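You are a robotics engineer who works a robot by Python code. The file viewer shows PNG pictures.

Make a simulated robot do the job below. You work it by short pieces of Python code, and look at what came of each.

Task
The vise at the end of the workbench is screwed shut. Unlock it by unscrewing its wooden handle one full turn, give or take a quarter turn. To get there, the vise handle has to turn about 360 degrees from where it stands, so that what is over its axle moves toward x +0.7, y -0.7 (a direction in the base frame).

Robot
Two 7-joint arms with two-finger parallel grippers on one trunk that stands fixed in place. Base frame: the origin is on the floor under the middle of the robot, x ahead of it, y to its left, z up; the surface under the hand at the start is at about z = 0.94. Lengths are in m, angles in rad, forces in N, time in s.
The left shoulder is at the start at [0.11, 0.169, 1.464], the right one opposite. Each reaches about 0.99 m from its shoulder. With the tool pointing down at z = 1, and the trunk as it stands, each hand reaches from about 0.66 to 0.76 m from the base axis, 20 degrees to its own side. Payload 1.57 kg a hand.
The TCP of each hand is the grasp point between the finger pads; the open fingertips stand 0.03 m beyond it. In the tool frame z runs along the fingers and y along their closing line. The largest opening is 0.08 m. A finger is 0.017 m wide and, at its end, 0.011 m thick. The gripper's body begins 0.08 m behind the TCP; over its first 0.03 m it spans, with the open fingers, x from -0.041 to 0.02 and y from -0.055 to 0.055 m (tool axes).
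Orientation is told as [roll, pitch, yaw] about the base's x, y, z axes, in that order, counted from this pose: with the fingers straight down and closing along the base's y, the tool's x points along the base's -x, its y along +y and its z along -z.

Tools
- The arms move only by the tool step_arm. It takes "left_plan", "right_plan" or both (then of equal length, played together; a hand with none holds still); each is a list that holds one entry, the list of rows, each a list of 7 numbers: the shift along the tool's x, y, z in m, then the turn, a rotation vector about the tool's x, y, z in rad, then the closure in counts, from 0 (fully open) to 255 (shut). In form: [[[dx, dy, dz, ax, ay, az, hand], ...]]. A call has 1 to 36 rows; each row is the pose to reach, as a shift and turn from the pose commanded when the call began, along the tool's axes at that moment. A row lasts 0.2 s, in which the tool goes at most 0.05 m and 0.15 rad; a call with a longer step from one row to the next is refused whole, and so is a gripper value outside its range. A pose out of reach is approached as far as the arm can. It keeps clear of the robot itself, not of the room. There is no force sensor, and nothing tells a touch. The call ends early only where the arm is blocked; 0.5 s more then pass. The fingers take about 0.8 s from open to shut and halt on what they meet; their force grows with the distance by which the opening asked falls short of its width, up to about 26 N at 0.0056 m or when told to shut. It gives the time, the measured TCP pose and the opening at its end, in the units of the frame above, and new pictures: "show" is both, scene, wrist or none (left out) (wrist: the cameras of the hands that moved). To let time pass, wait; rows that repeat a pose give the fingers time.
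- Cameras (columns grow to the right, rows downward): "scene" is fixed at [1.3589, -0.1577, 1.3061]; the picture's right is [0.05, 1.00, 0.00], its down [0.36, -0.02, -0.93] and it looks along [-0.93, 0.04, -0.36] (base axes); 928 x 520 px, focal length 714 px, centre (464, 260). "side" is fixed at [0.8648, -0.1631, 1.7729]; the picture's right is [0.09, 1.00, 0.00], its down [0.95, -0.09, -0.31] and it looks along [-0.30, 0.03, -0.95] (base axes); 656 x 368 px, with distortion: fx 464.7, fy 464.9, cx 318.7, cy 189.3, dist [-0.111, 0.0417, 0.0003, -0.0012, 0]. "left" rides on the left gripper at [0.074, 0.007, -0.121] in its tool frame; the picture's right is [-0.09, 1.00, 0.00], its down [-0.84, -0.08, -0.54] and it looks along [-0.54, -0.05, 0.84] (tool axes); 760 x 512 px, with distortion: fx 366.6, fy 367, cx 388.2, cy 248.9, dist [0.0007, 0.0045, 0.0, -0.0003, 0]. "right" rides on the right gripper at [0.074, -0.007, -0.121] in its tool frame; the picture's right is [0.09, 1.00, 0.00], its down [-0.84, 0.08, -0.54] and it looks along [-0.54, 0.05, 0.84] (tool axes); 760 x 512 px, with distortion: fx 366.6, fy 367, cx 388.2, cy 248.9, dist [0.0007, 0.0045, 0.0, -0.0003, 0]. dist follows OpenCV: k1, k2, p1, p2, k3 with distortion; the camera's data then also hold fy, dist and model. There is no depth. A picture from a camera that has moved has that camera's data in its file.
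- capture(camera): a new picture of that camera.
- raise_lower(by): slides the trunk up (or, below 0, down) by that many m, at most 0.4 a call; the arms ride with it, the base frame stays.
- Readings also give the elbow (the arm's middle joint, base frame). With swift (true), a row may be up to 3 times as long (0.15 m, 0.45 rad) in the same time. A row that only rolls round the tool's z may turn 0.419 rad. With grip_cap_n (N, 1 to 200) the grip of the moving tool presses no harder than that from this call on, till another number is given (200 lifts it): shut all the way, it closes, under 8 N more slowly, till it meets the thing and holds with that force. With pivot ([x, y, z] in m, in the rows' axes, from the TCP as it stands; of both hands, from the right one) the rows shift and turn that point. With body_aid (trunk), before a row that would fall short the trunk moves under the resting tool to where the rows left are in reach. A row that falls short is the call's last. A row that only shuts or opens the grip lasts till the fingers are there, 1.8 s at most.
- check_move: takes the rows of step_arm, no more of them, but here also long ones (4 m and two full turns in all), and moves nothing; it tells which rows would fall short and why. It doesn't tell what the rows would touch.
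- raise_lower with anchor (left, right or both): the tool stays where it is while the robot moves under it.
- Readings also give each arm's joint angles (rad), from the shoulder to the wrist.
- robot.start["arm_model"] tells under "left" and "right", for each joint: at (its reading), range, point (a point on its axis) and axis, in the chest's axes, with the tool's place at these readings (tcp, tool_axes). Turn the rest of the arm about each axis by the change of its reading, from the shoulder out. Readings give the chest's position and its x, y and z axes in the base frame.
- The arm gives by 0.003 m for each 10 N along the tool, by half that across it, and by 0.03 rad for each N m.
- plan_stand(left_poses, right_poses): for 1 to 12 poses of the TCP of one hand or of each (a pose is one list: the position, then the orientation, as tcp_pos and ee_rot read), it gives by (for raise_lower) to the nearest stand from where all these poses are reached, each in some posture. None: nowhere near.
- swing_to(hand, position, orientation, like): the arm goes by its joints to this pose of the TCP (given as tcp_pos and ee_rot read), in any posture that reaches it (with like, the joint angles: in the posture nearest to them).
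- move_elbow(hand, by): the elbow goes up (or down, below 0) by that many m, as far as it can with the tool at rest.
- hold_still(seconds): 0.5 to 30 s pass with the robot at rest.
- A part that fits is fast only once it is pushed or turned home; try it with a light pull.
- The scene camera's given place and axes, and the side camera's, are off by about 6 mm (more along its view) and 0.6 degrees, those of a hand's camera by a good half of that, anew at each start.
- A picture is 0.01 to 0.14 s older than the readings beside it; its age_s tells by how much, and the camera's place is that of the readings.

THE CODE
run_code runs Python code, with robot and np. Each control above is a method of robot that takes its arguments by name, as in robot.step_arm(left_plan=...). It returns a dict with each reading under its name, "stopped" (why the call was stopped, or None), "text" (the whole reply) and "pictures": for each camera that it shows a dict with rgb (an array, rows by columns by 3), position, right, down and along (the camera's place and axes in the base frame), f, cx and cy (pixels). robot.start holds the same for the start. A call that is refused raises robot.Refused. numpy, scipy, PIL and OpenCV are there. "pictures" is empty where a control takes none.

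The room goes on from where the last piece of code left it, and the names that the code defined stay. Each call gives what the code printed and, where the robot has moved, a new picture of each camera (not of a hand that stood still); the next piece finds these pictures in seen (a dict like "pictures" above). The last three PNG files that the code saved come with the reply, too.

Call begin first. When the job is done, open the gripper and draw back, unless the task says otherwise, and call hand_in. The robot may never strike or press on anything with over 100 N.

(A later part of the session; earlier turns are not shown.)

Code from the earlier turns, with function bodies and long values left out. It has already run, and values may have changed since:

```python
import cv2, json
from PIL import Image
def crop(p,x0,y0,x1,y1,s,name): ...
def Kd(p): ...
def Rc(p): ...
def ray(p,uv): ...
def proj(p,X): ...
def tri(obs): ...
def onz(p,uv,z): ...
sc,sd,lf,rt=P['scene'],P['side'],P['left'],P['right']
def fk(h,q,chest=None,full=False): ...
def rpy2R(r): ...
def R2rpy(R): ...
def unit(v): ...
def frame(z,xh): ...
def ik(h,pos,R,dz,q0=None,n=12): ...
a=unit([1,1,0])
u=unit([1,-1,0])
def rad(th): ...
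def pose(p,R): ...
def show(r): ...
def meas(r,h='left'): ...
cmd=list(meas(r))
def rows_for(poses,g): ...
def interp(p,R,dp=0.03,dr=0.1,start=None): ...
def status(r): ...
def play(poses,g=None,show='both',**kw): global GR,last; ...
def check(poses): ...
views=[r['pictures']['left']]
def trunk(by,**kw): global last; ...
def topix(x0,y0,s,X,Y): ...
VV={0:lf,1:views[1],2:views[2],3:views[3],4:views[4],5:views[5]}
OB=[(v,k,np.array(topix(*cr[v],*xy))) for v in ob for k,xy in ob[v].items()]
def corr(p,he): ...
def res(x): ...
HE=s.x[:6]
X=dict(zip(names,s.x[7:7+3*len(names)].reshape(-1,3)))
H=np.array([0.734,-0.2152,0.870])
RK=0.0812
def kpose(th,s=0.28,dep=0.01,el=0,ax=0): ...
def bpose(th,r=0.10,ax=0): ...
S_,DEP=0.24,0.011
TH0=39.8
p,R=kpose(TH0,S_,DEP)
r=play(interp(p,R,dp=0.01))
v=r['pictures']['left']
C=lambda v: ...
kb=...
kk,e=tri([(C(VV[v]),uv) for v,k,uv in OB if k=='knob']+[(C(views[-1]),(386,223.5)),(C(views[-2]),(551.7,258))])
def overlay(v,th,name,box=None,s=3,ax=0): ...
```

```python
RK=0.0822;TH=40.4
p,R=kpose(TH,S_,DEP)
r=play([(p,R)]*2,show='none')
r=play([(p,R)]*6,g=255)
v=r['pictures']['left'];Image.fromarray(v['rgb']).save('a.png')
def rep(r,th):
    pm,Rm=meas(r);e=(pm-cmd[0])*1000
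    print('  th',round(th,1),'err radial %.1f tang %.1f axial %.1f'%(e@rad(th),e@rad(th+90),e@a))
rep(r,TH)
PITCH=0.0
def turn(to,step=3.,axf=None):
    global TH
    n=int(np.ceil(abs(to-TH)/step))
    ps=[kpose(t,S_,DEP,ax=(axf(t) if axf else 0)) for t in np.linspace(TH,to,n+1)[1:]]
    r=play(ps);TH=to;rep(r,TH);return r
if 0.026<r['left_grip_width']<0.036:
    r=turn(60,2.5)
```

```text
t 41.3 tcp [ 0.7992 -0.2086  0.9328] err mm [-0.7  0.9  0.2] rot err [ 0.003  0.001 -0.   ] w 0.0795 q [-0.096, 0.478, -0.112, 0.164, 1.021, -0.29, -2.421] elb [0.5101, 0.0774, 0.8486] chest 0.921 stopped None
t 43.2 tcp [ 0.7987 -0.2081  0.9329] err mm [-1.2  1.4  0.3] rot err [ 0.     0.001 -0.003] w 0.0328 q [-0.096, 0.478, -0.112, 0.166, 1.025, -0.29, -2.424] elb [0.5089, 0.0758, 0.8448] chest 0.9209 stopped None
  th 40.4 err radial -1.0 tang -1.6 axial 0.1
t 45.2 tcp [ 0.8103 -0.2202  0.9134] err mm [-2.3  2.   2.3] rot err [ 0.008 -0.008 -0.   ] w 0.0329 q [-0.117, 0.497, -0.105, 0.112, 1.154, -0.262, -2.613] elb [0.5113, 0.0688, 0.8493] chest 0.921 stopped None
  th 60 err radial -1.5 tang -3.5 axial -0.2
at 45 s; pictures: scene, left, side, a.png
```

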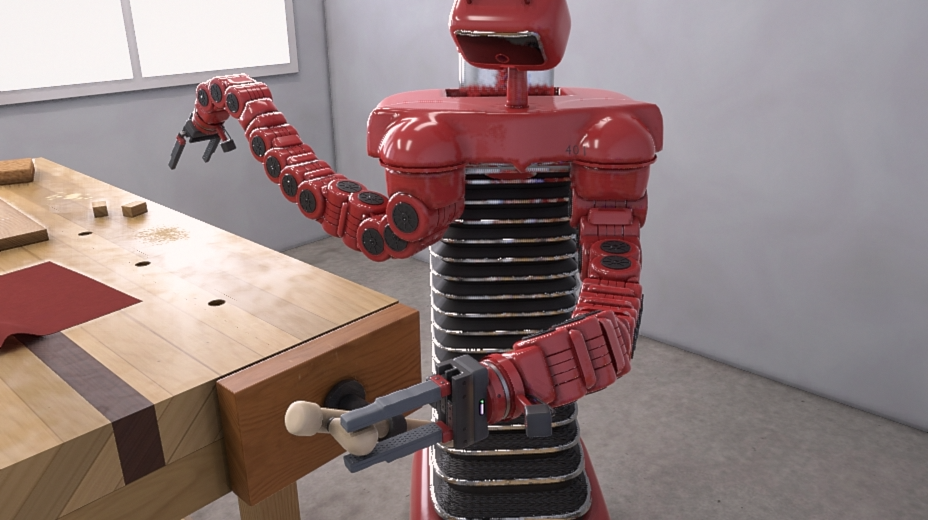

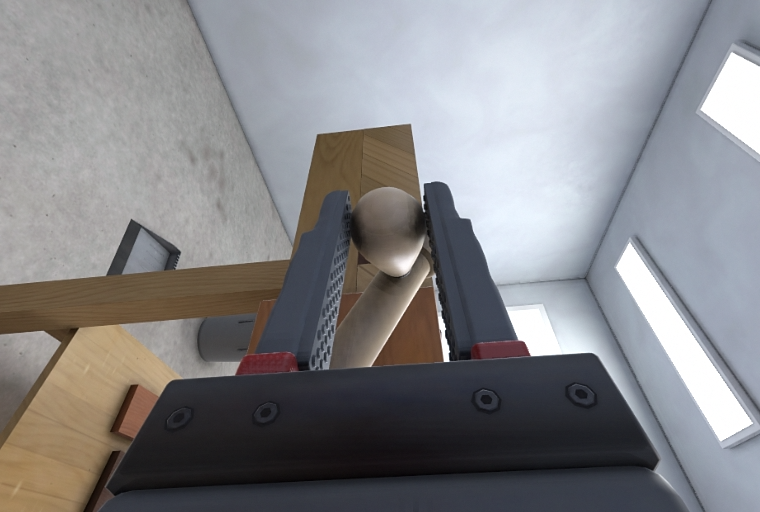

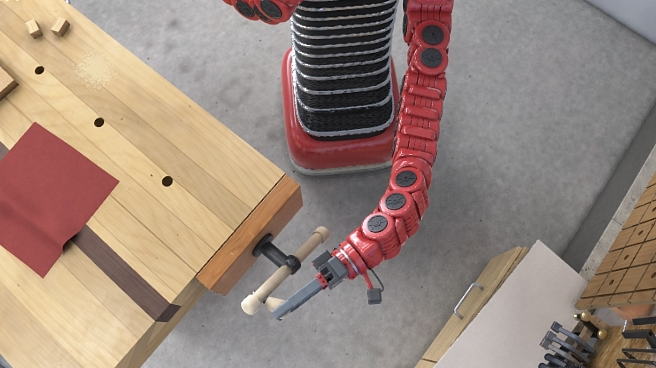

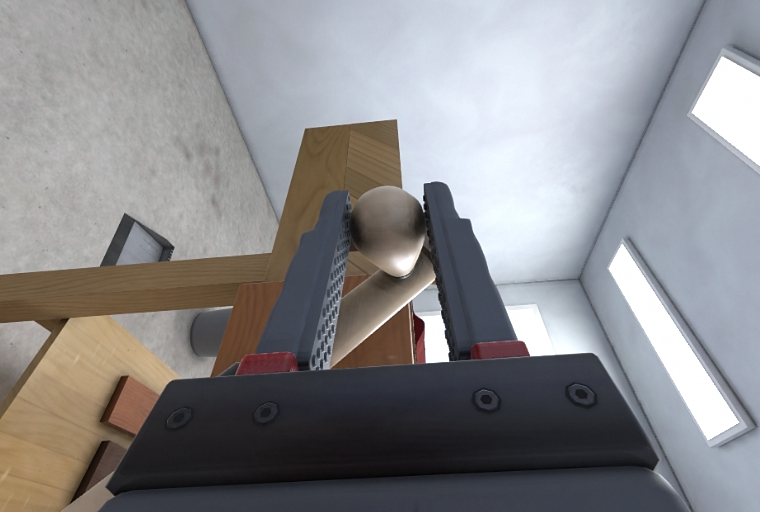

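```python
def ok(r,lim=0.007):
    return r['stopped'] is None and np.linalg.norm(meas(r)[0]-cmd[0])<lim and 0.028<r['left_grip_width']<0.036
for t in [80,100,120]:
    r=turn(t,3)
    if not ok(r):break
```

```text
t 47.0 tcp [ 0.8202 -0.229   0.8863] err mm [0.7 0.1 2. ] rot err [ 0.006 -0.006  0.001] w 0.0329 q [-0.168, 0.503, -0.075, 0.077, 1.286, -0.25, -2.78] elb [0.5169, 0.0614, 0.8438] chest 0.921 stopped None
  th 80 err radial 0.8 tang -1.9 axial 0.6
t 48.8 tcp [ 0.8191 -0.2285  0.8559] err mm [-0.4  0.6  0.2] rot err [ 0.006 -0.006  0.001] w 0.0329 q [-0.192, 0.485, -0.058, 0.077, 1.346, -0.248, -2.864] elb [0.5111, 0.0606, 0.8243] chest 0.9209 stopped None
  th 100 err radial -0.7 tang -0.1 axial 0.1
t 50.6 tcp [ 0.8137 -0.2231  0.8293] err mm [ 1.1 -0.9  0.4] rot err [ 0.003 -0.003  0.001] w 0.0326 q [-0.185, 0.449, -0.058, 0.11, 1.312, -0.253, -2.831] elb [0.5064, 0.0644, 0.7948] chest 0.9203 stopped None
  th 120 err radial 1.0 tang -1.1 axial 0.1
at 51 s; pictures: scene, left, side
```

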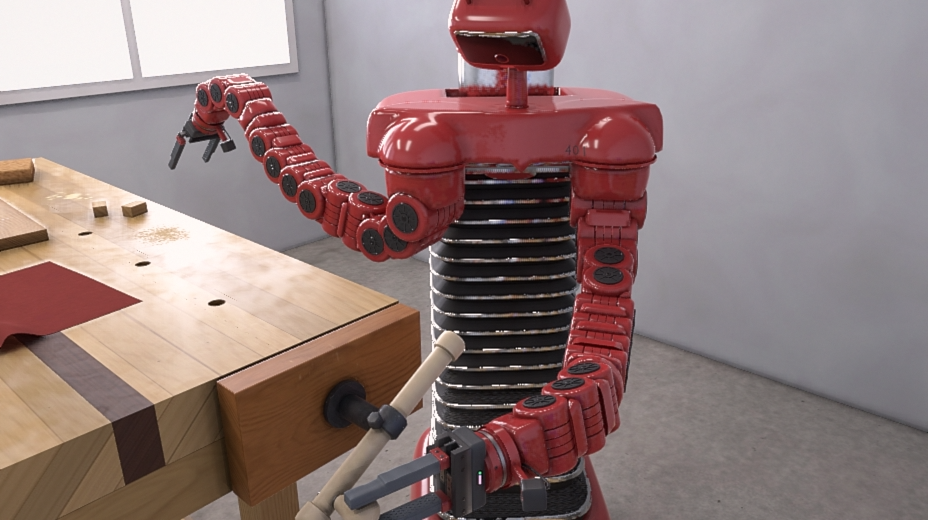

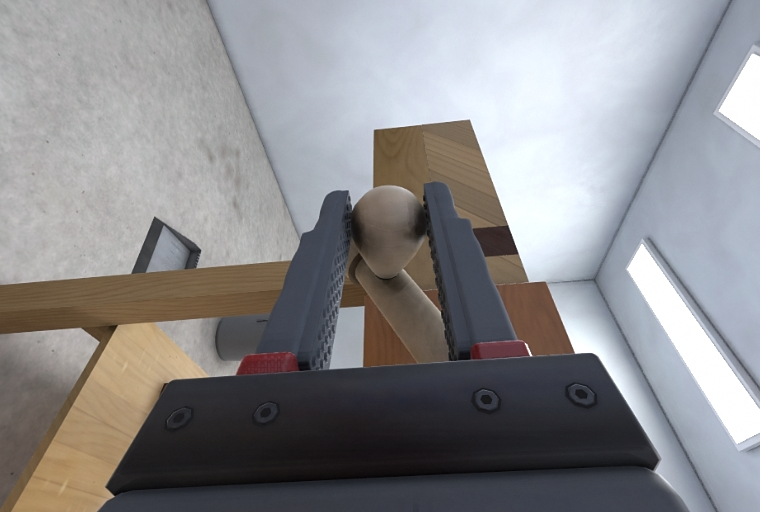

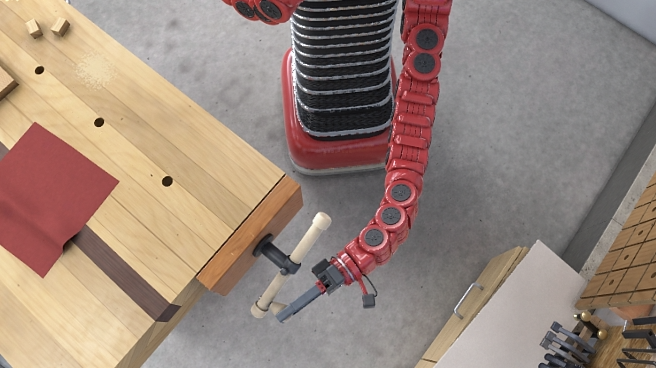

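```python
for t in [145,170,195,220]:
    r=turn(t,3)
    if not ok(r):break
```

```text
t 52.7 tcp [ 0.7976 -0.2052  0.801 ] err mm [ 2.  -0.  -1.7] rot err [ 0.005 -0.001  0.002] w 0.0323 q [-0.187, 0.391, -0.044, 0.176, 1.232, -0.272, -2.716] elb [0.4885, 0.0732, 0.7532] chest 0.9195 stopped None
  th 145 err radial 2.2 tang -0.2 axial 1.4
t 54.8 tcp [ 0.7742 -0.1801  0.7872] err mm [ 1.8  1.8 -1.8] rot err [0.003 0.003 0.003] w 0.0325 q [-0.19, 0.337, -0.016, 0.248, 1.178, -0.3, -2.583] elb [0.4724, 0.0907, 0.7175] chest 0.9195 stopped None
  th 170 err radial 1.8 tang 0.3 axial 2.6
t 57.1 tcp [ 0.747  -0.1546  0.7883] err mm [-0.2  2.2 -2.3] rot err [-0.     0.014  0.001] w 0.0322 q [-0.18, 0.293, 0.01, 0.314, 1.147, -0.328, -2.431] elb [0.453, 0.1135, 0.6988] chest 0.9216 stopped None
  th 195 err radial 2.7 tang 1.1 axial 1.4
t 59.2 tcp [ 0.7243 -0.1305  0.8049] err mm [-0.6  4.  -2.1] rot err [-0.001  0.012 -0.   ] w 0.0326 q [-0.155, 0.271, 0.03, 0.365, 1.133, -0.356, -2.299] elb [0.4444, 0.1285, 0.6927] chest 0.9213 stopped None
  th 220 err radial 3.7 tang 1.1 axial 2.4
at 59 s; pictures: scene, left, side
```

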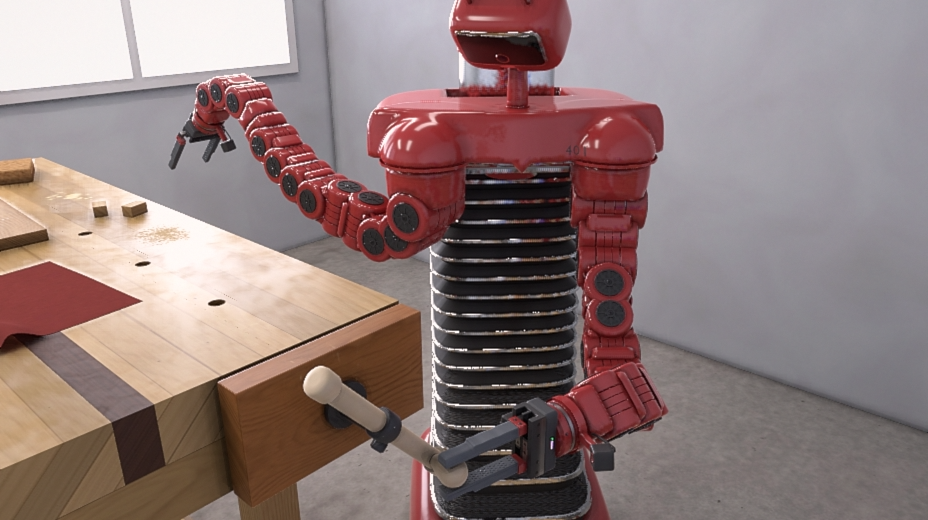

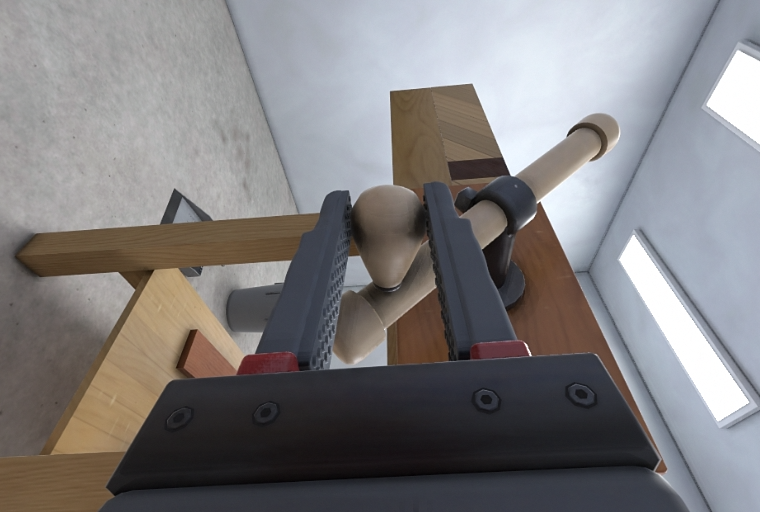

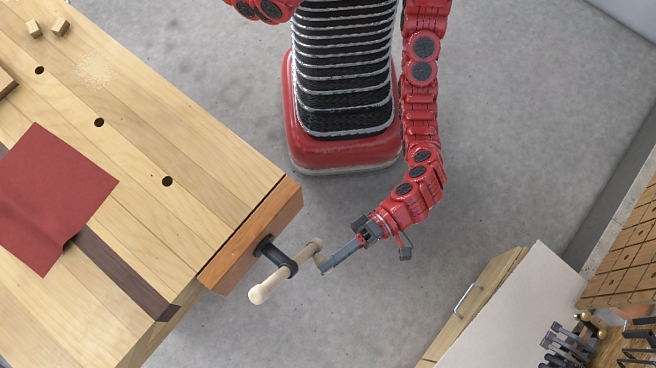

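```python
H_fit=H.copy()
RK+=0.0013;H=H+0.0016*rad(215)
axf=lambda t:0.002*(t-40)/180
for t in [245,270,295,320]:
    r=turn(t,3,axf)
    if not ok(r):break
```

```text
t 61.4 tcp [ 0.708  -0.1159  0.8339] err mm [-1.7  0.2  0.5] rot err [-0.008  0.008 -0.002] w 0.0326 q [-0.126, 0.269, 0.038, 0.4, 1.124, -0.379, -2.182] elb [0.4422, 0.1439, 0.7007] chest 0.9197 stopped None
  th 245 err radial 1.0 tang 1.0 axial -1.1
t 63.8 tcp [ 0.7036 -0.1093  0.8692] err mm [-0.8  1.   0.5] rot err [-0.006  0.006 -0.   ] w 0.0322 q [-0.113, 0.288, 0.044, 0.41, 1.101, -0.398, -2.086] elb [0.4507, 0.1486, 0.7249] chest 0.9197 stopped None
  th 270 err radial 1.3 tang 0.5 axial 0.2
t 65.9 tcp [ 0.7093 -0.1135  0.9038] err mm [-0.8  2.2 -0.2] rot err [-0.004  0.006  0.002] w 0.0318 q [-0.126, 0.321, 0.045, 0.4, 1.073, -0.407, -2.033] elb [0.4636, 0.1412, 0.7541] chest 0.9209 stopped None
  th 295 err radial 1.8 tang -1.1 axial 1.0
t 68.2 tcp [ 0.7255 -0.1305  0.9333] err mm [-0.4  0.5  0.6] rot err [-0.004  0.006 -0.   ] w 0.0316 q [-0.157, 0.361, 0.04, 0.368, 1.044, -0.403, -2.042] elb [0.4785, 0.1302, 0.784] chest 0.9209 stopped None
  th 320 err radial 0.9 tang -0.1 axial 0.1
at 68 s; pictures: scene, left, side
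```

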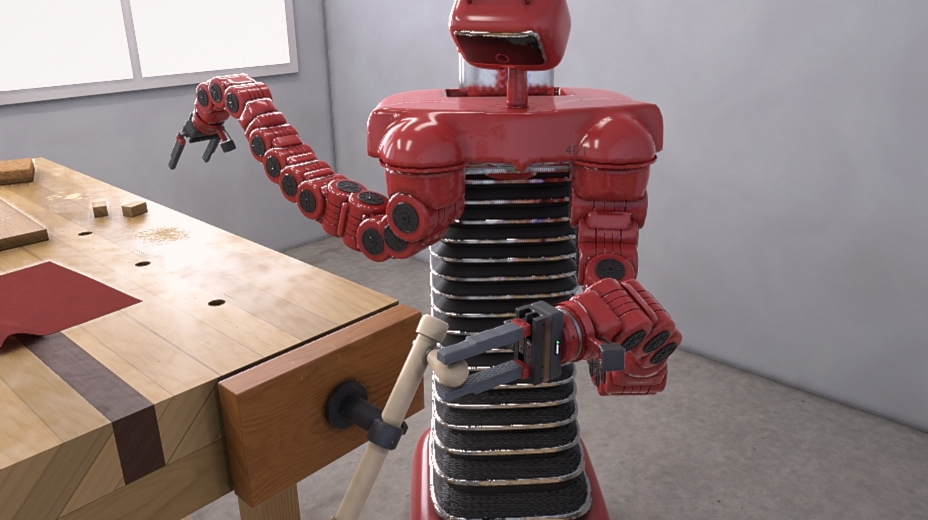

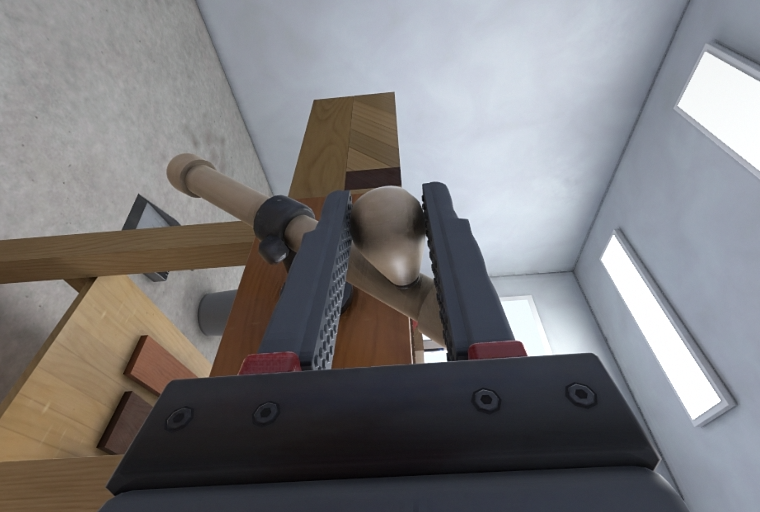

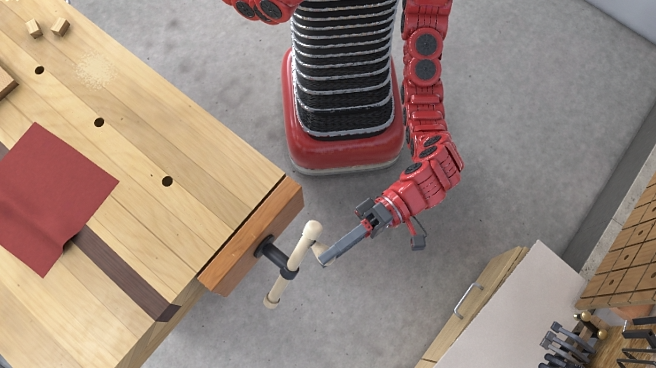

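```python
for t in [347,374,401]:
    r=turn(t,3,axf)
    if not ok(r):break
```

```text
t 70.5 tcp [ 0.7505 -0.1551  0.9514] err mm [-0.2  0.4  1.4] rot err [ 0.006  0.004 -0.   ] w 0.0317 q [-0.194, 0.407, 0.028, 0.312, 1.012, -0.386, -2.121] elb [0.4942, 0.1079, 0.813] chest 0.9209 stopped None
  th 347 err radial 1.4 tang -0.1 axial 0.1
t 72.6 tcp [ 0.7767 -0.18    0.9502] err mm [-1.8  2.9  0.5] rot err [ 0.013 -0.003 -0.   ] w 0.0316 q [-0.206, 0.443, 0.002, 0.246, 1.004, -0.351, -2.25] elb [0.5028, 0.088, 0.8334] chest 0.9209 stopped None
  th 374 err radial -0.3 tang -3.3 axial 0.7
t 74.8 tcp [ 0.802  -0.2045  0.935 ] err mm [-1.2  2.6  3.3] rot err [ 0.011 -0.011 -0.   ] w 0.0319 q [-0.183, 0.478, -0.04, 0.168, 1.072, -0.302, -2.447] elb [0.5107, 0.0753, 0.8469] chest 0.921 stopped None
  th 401 err radial 0.7 tang -4.2 axial 1.0
at 75 s; pictures: scene, left, side
```

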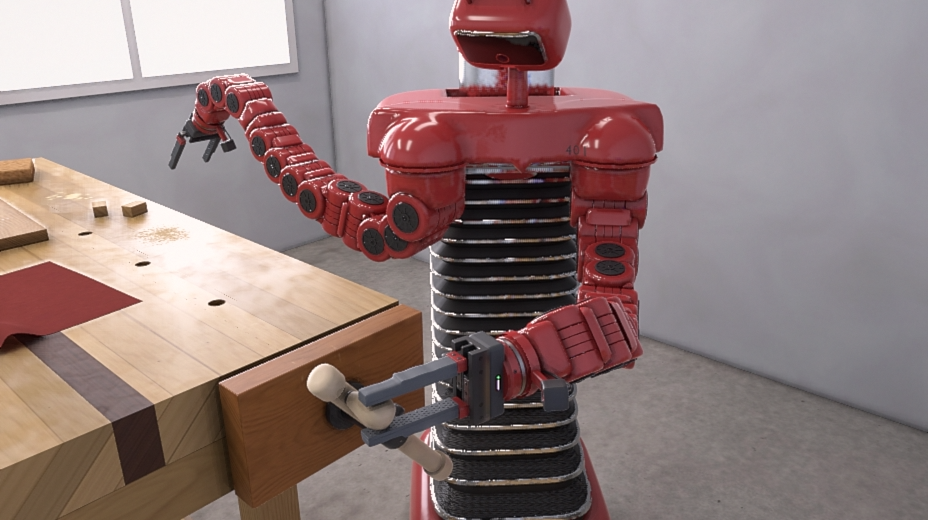

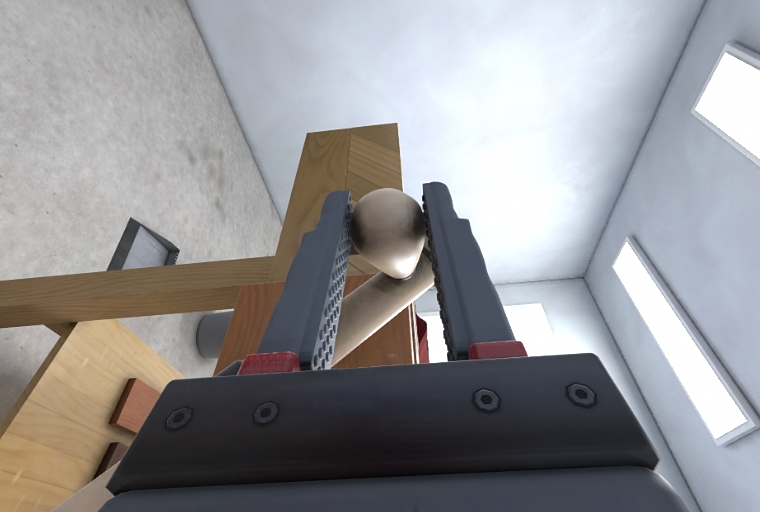

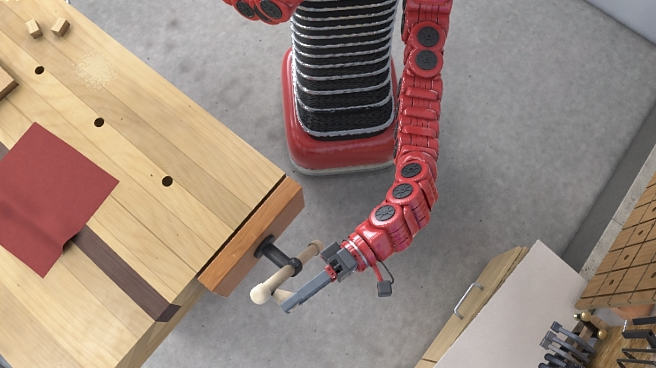

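```python
p,R=cmd
r=play([(p,R)]*6,g=0,show='none')
if r['left_grip_width']>0.075:
    r=play(interp(p-0.11*R[:,2]+0.005*a,R,dp=0.012),show='none')
    r=play(interp(np.array([0.72,-0.01,0.95]),frame([0.62,-0.74,-0.2],a),dp=0.02),show='none')
    robot.hold_still(seconds=4)
    s1=robot.capture(camera='scene')['pictures']['scene'];s2=robot.capture(camera='side')['pictures']['side'];l3=robot.capture(camera='left')['pictures']['left']
    A=np.hstack([sc['rgb'][290:510,200:480],s1['rgb'][290:510,200:480]]);Image.fromarray(A).resize((1120,440),Image.BICUBIC).save('a.png')
    B=np.hstack([sd['rgb'][165:325,185:345],s2['rgb'][165:325,185:345]]);Image.fromarray(B).resize((1120,560),Image.BICUBIC).save('b.png')
    H=H_fit;overlay(l3,41.5,'c.png',(200,100,520,360),3,ax=0.004)
```

```text
t 76.8 tcp [ 0.8023 -0.2058  0.932 ] err mm [-0.9  1.3  0.3] rot err [-0.002 -0.003 -0.   ] w 0.0798 q [-0.182, 0.478, -0.044, 0.164, 1.084, -0.297, -2.456] elb [0.5126, 0.0726, 0.845] chest 0.921 stopped None
t 79.3 tcp [ 0.7486 -0.1083  0.9325] err mm [-1.3  1.1  0.8] rot err [-0.003 -0.003  0.002] w 0.0798 q [-0.086, 0.38, 0.016, 0.332, 1.089, -0.4, -2.152] elb [0.4872, 0.1438, 0.7917] chest 0.921 stopped None
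t 81.0 tcp [ 0.72   -0.0091  0.9519] err mm [0.  0.9 1.9] rot err [-0.003  0.001  0.001] w 0.0798 q [0.021, 0.391, 0.096, 0.414, 1.061, -0.52, -1.78] elb [0.4769, 0.2163, 0.8284] chest 0.921 stopped None
at 85 s; pictures: scene, left, side, a.png, b.png, c.png
```

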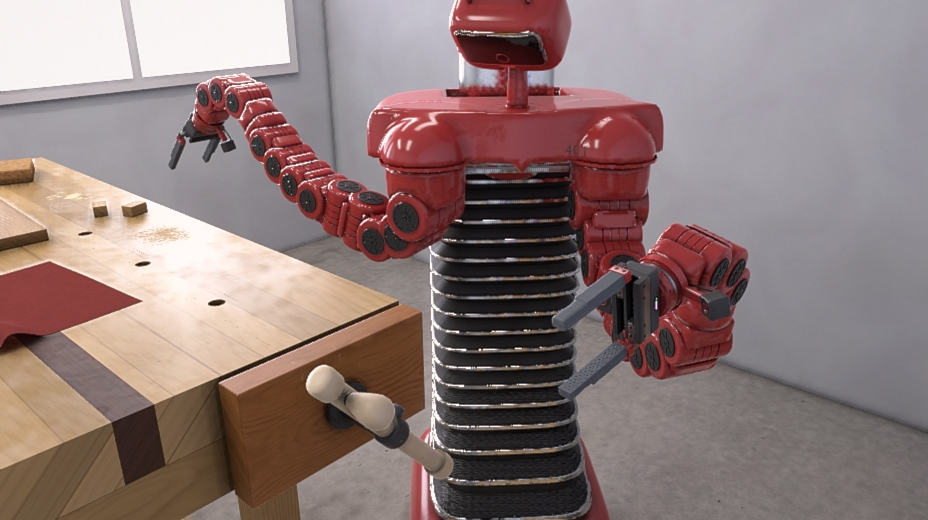

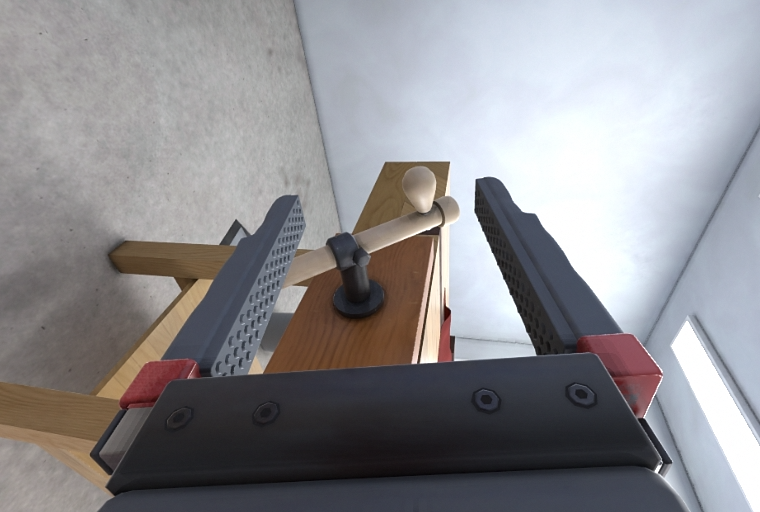

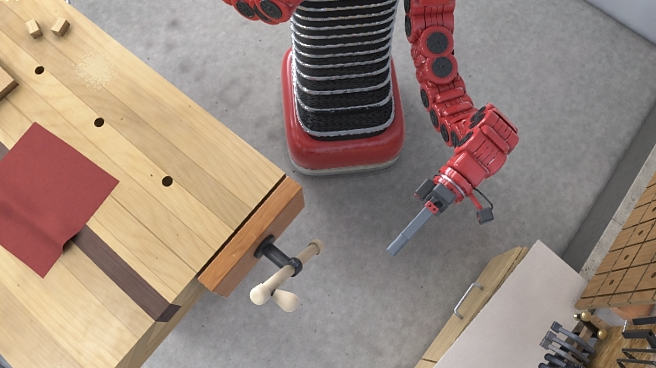

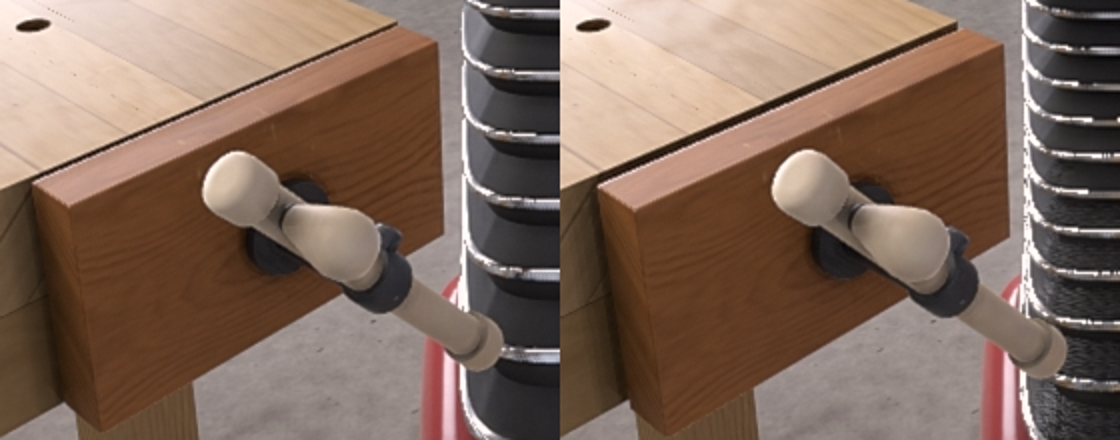

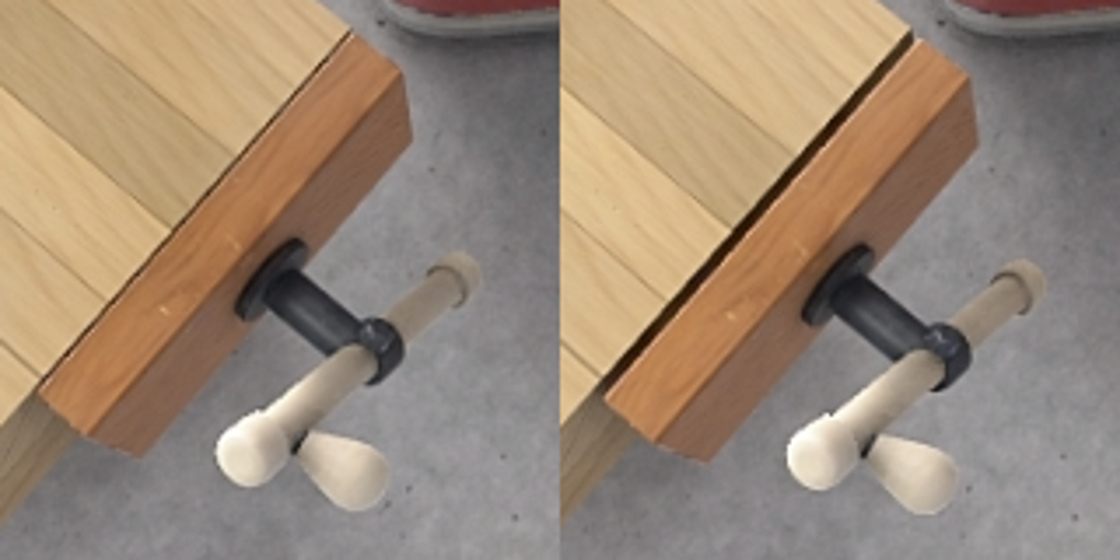

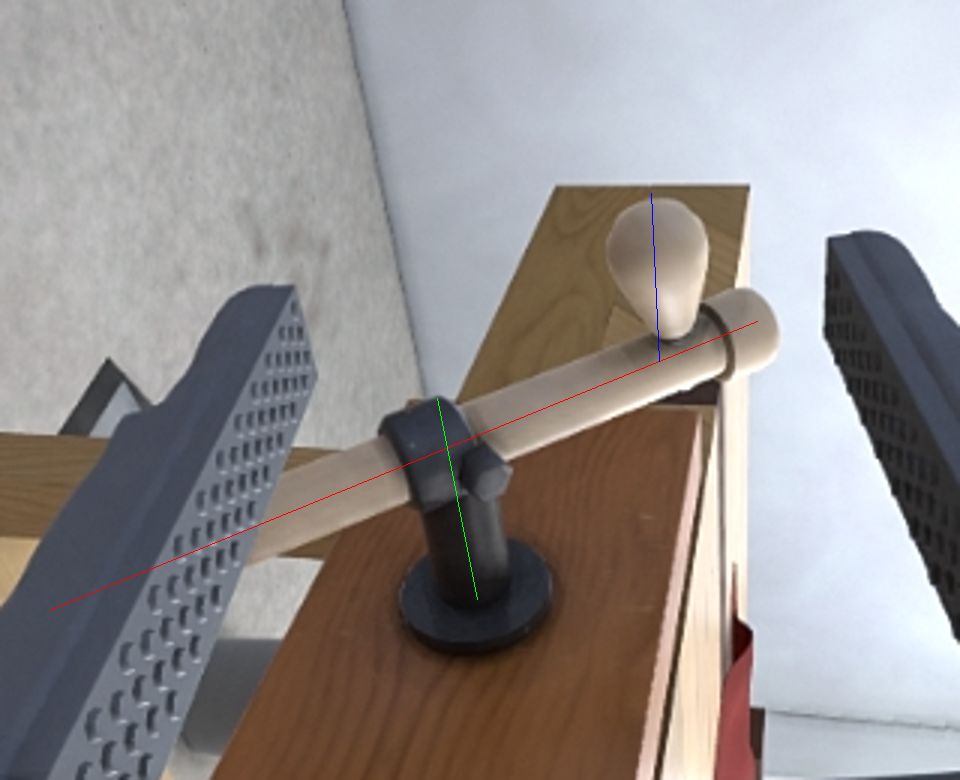

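Request:
hand_in()

```text
Handed in.
```

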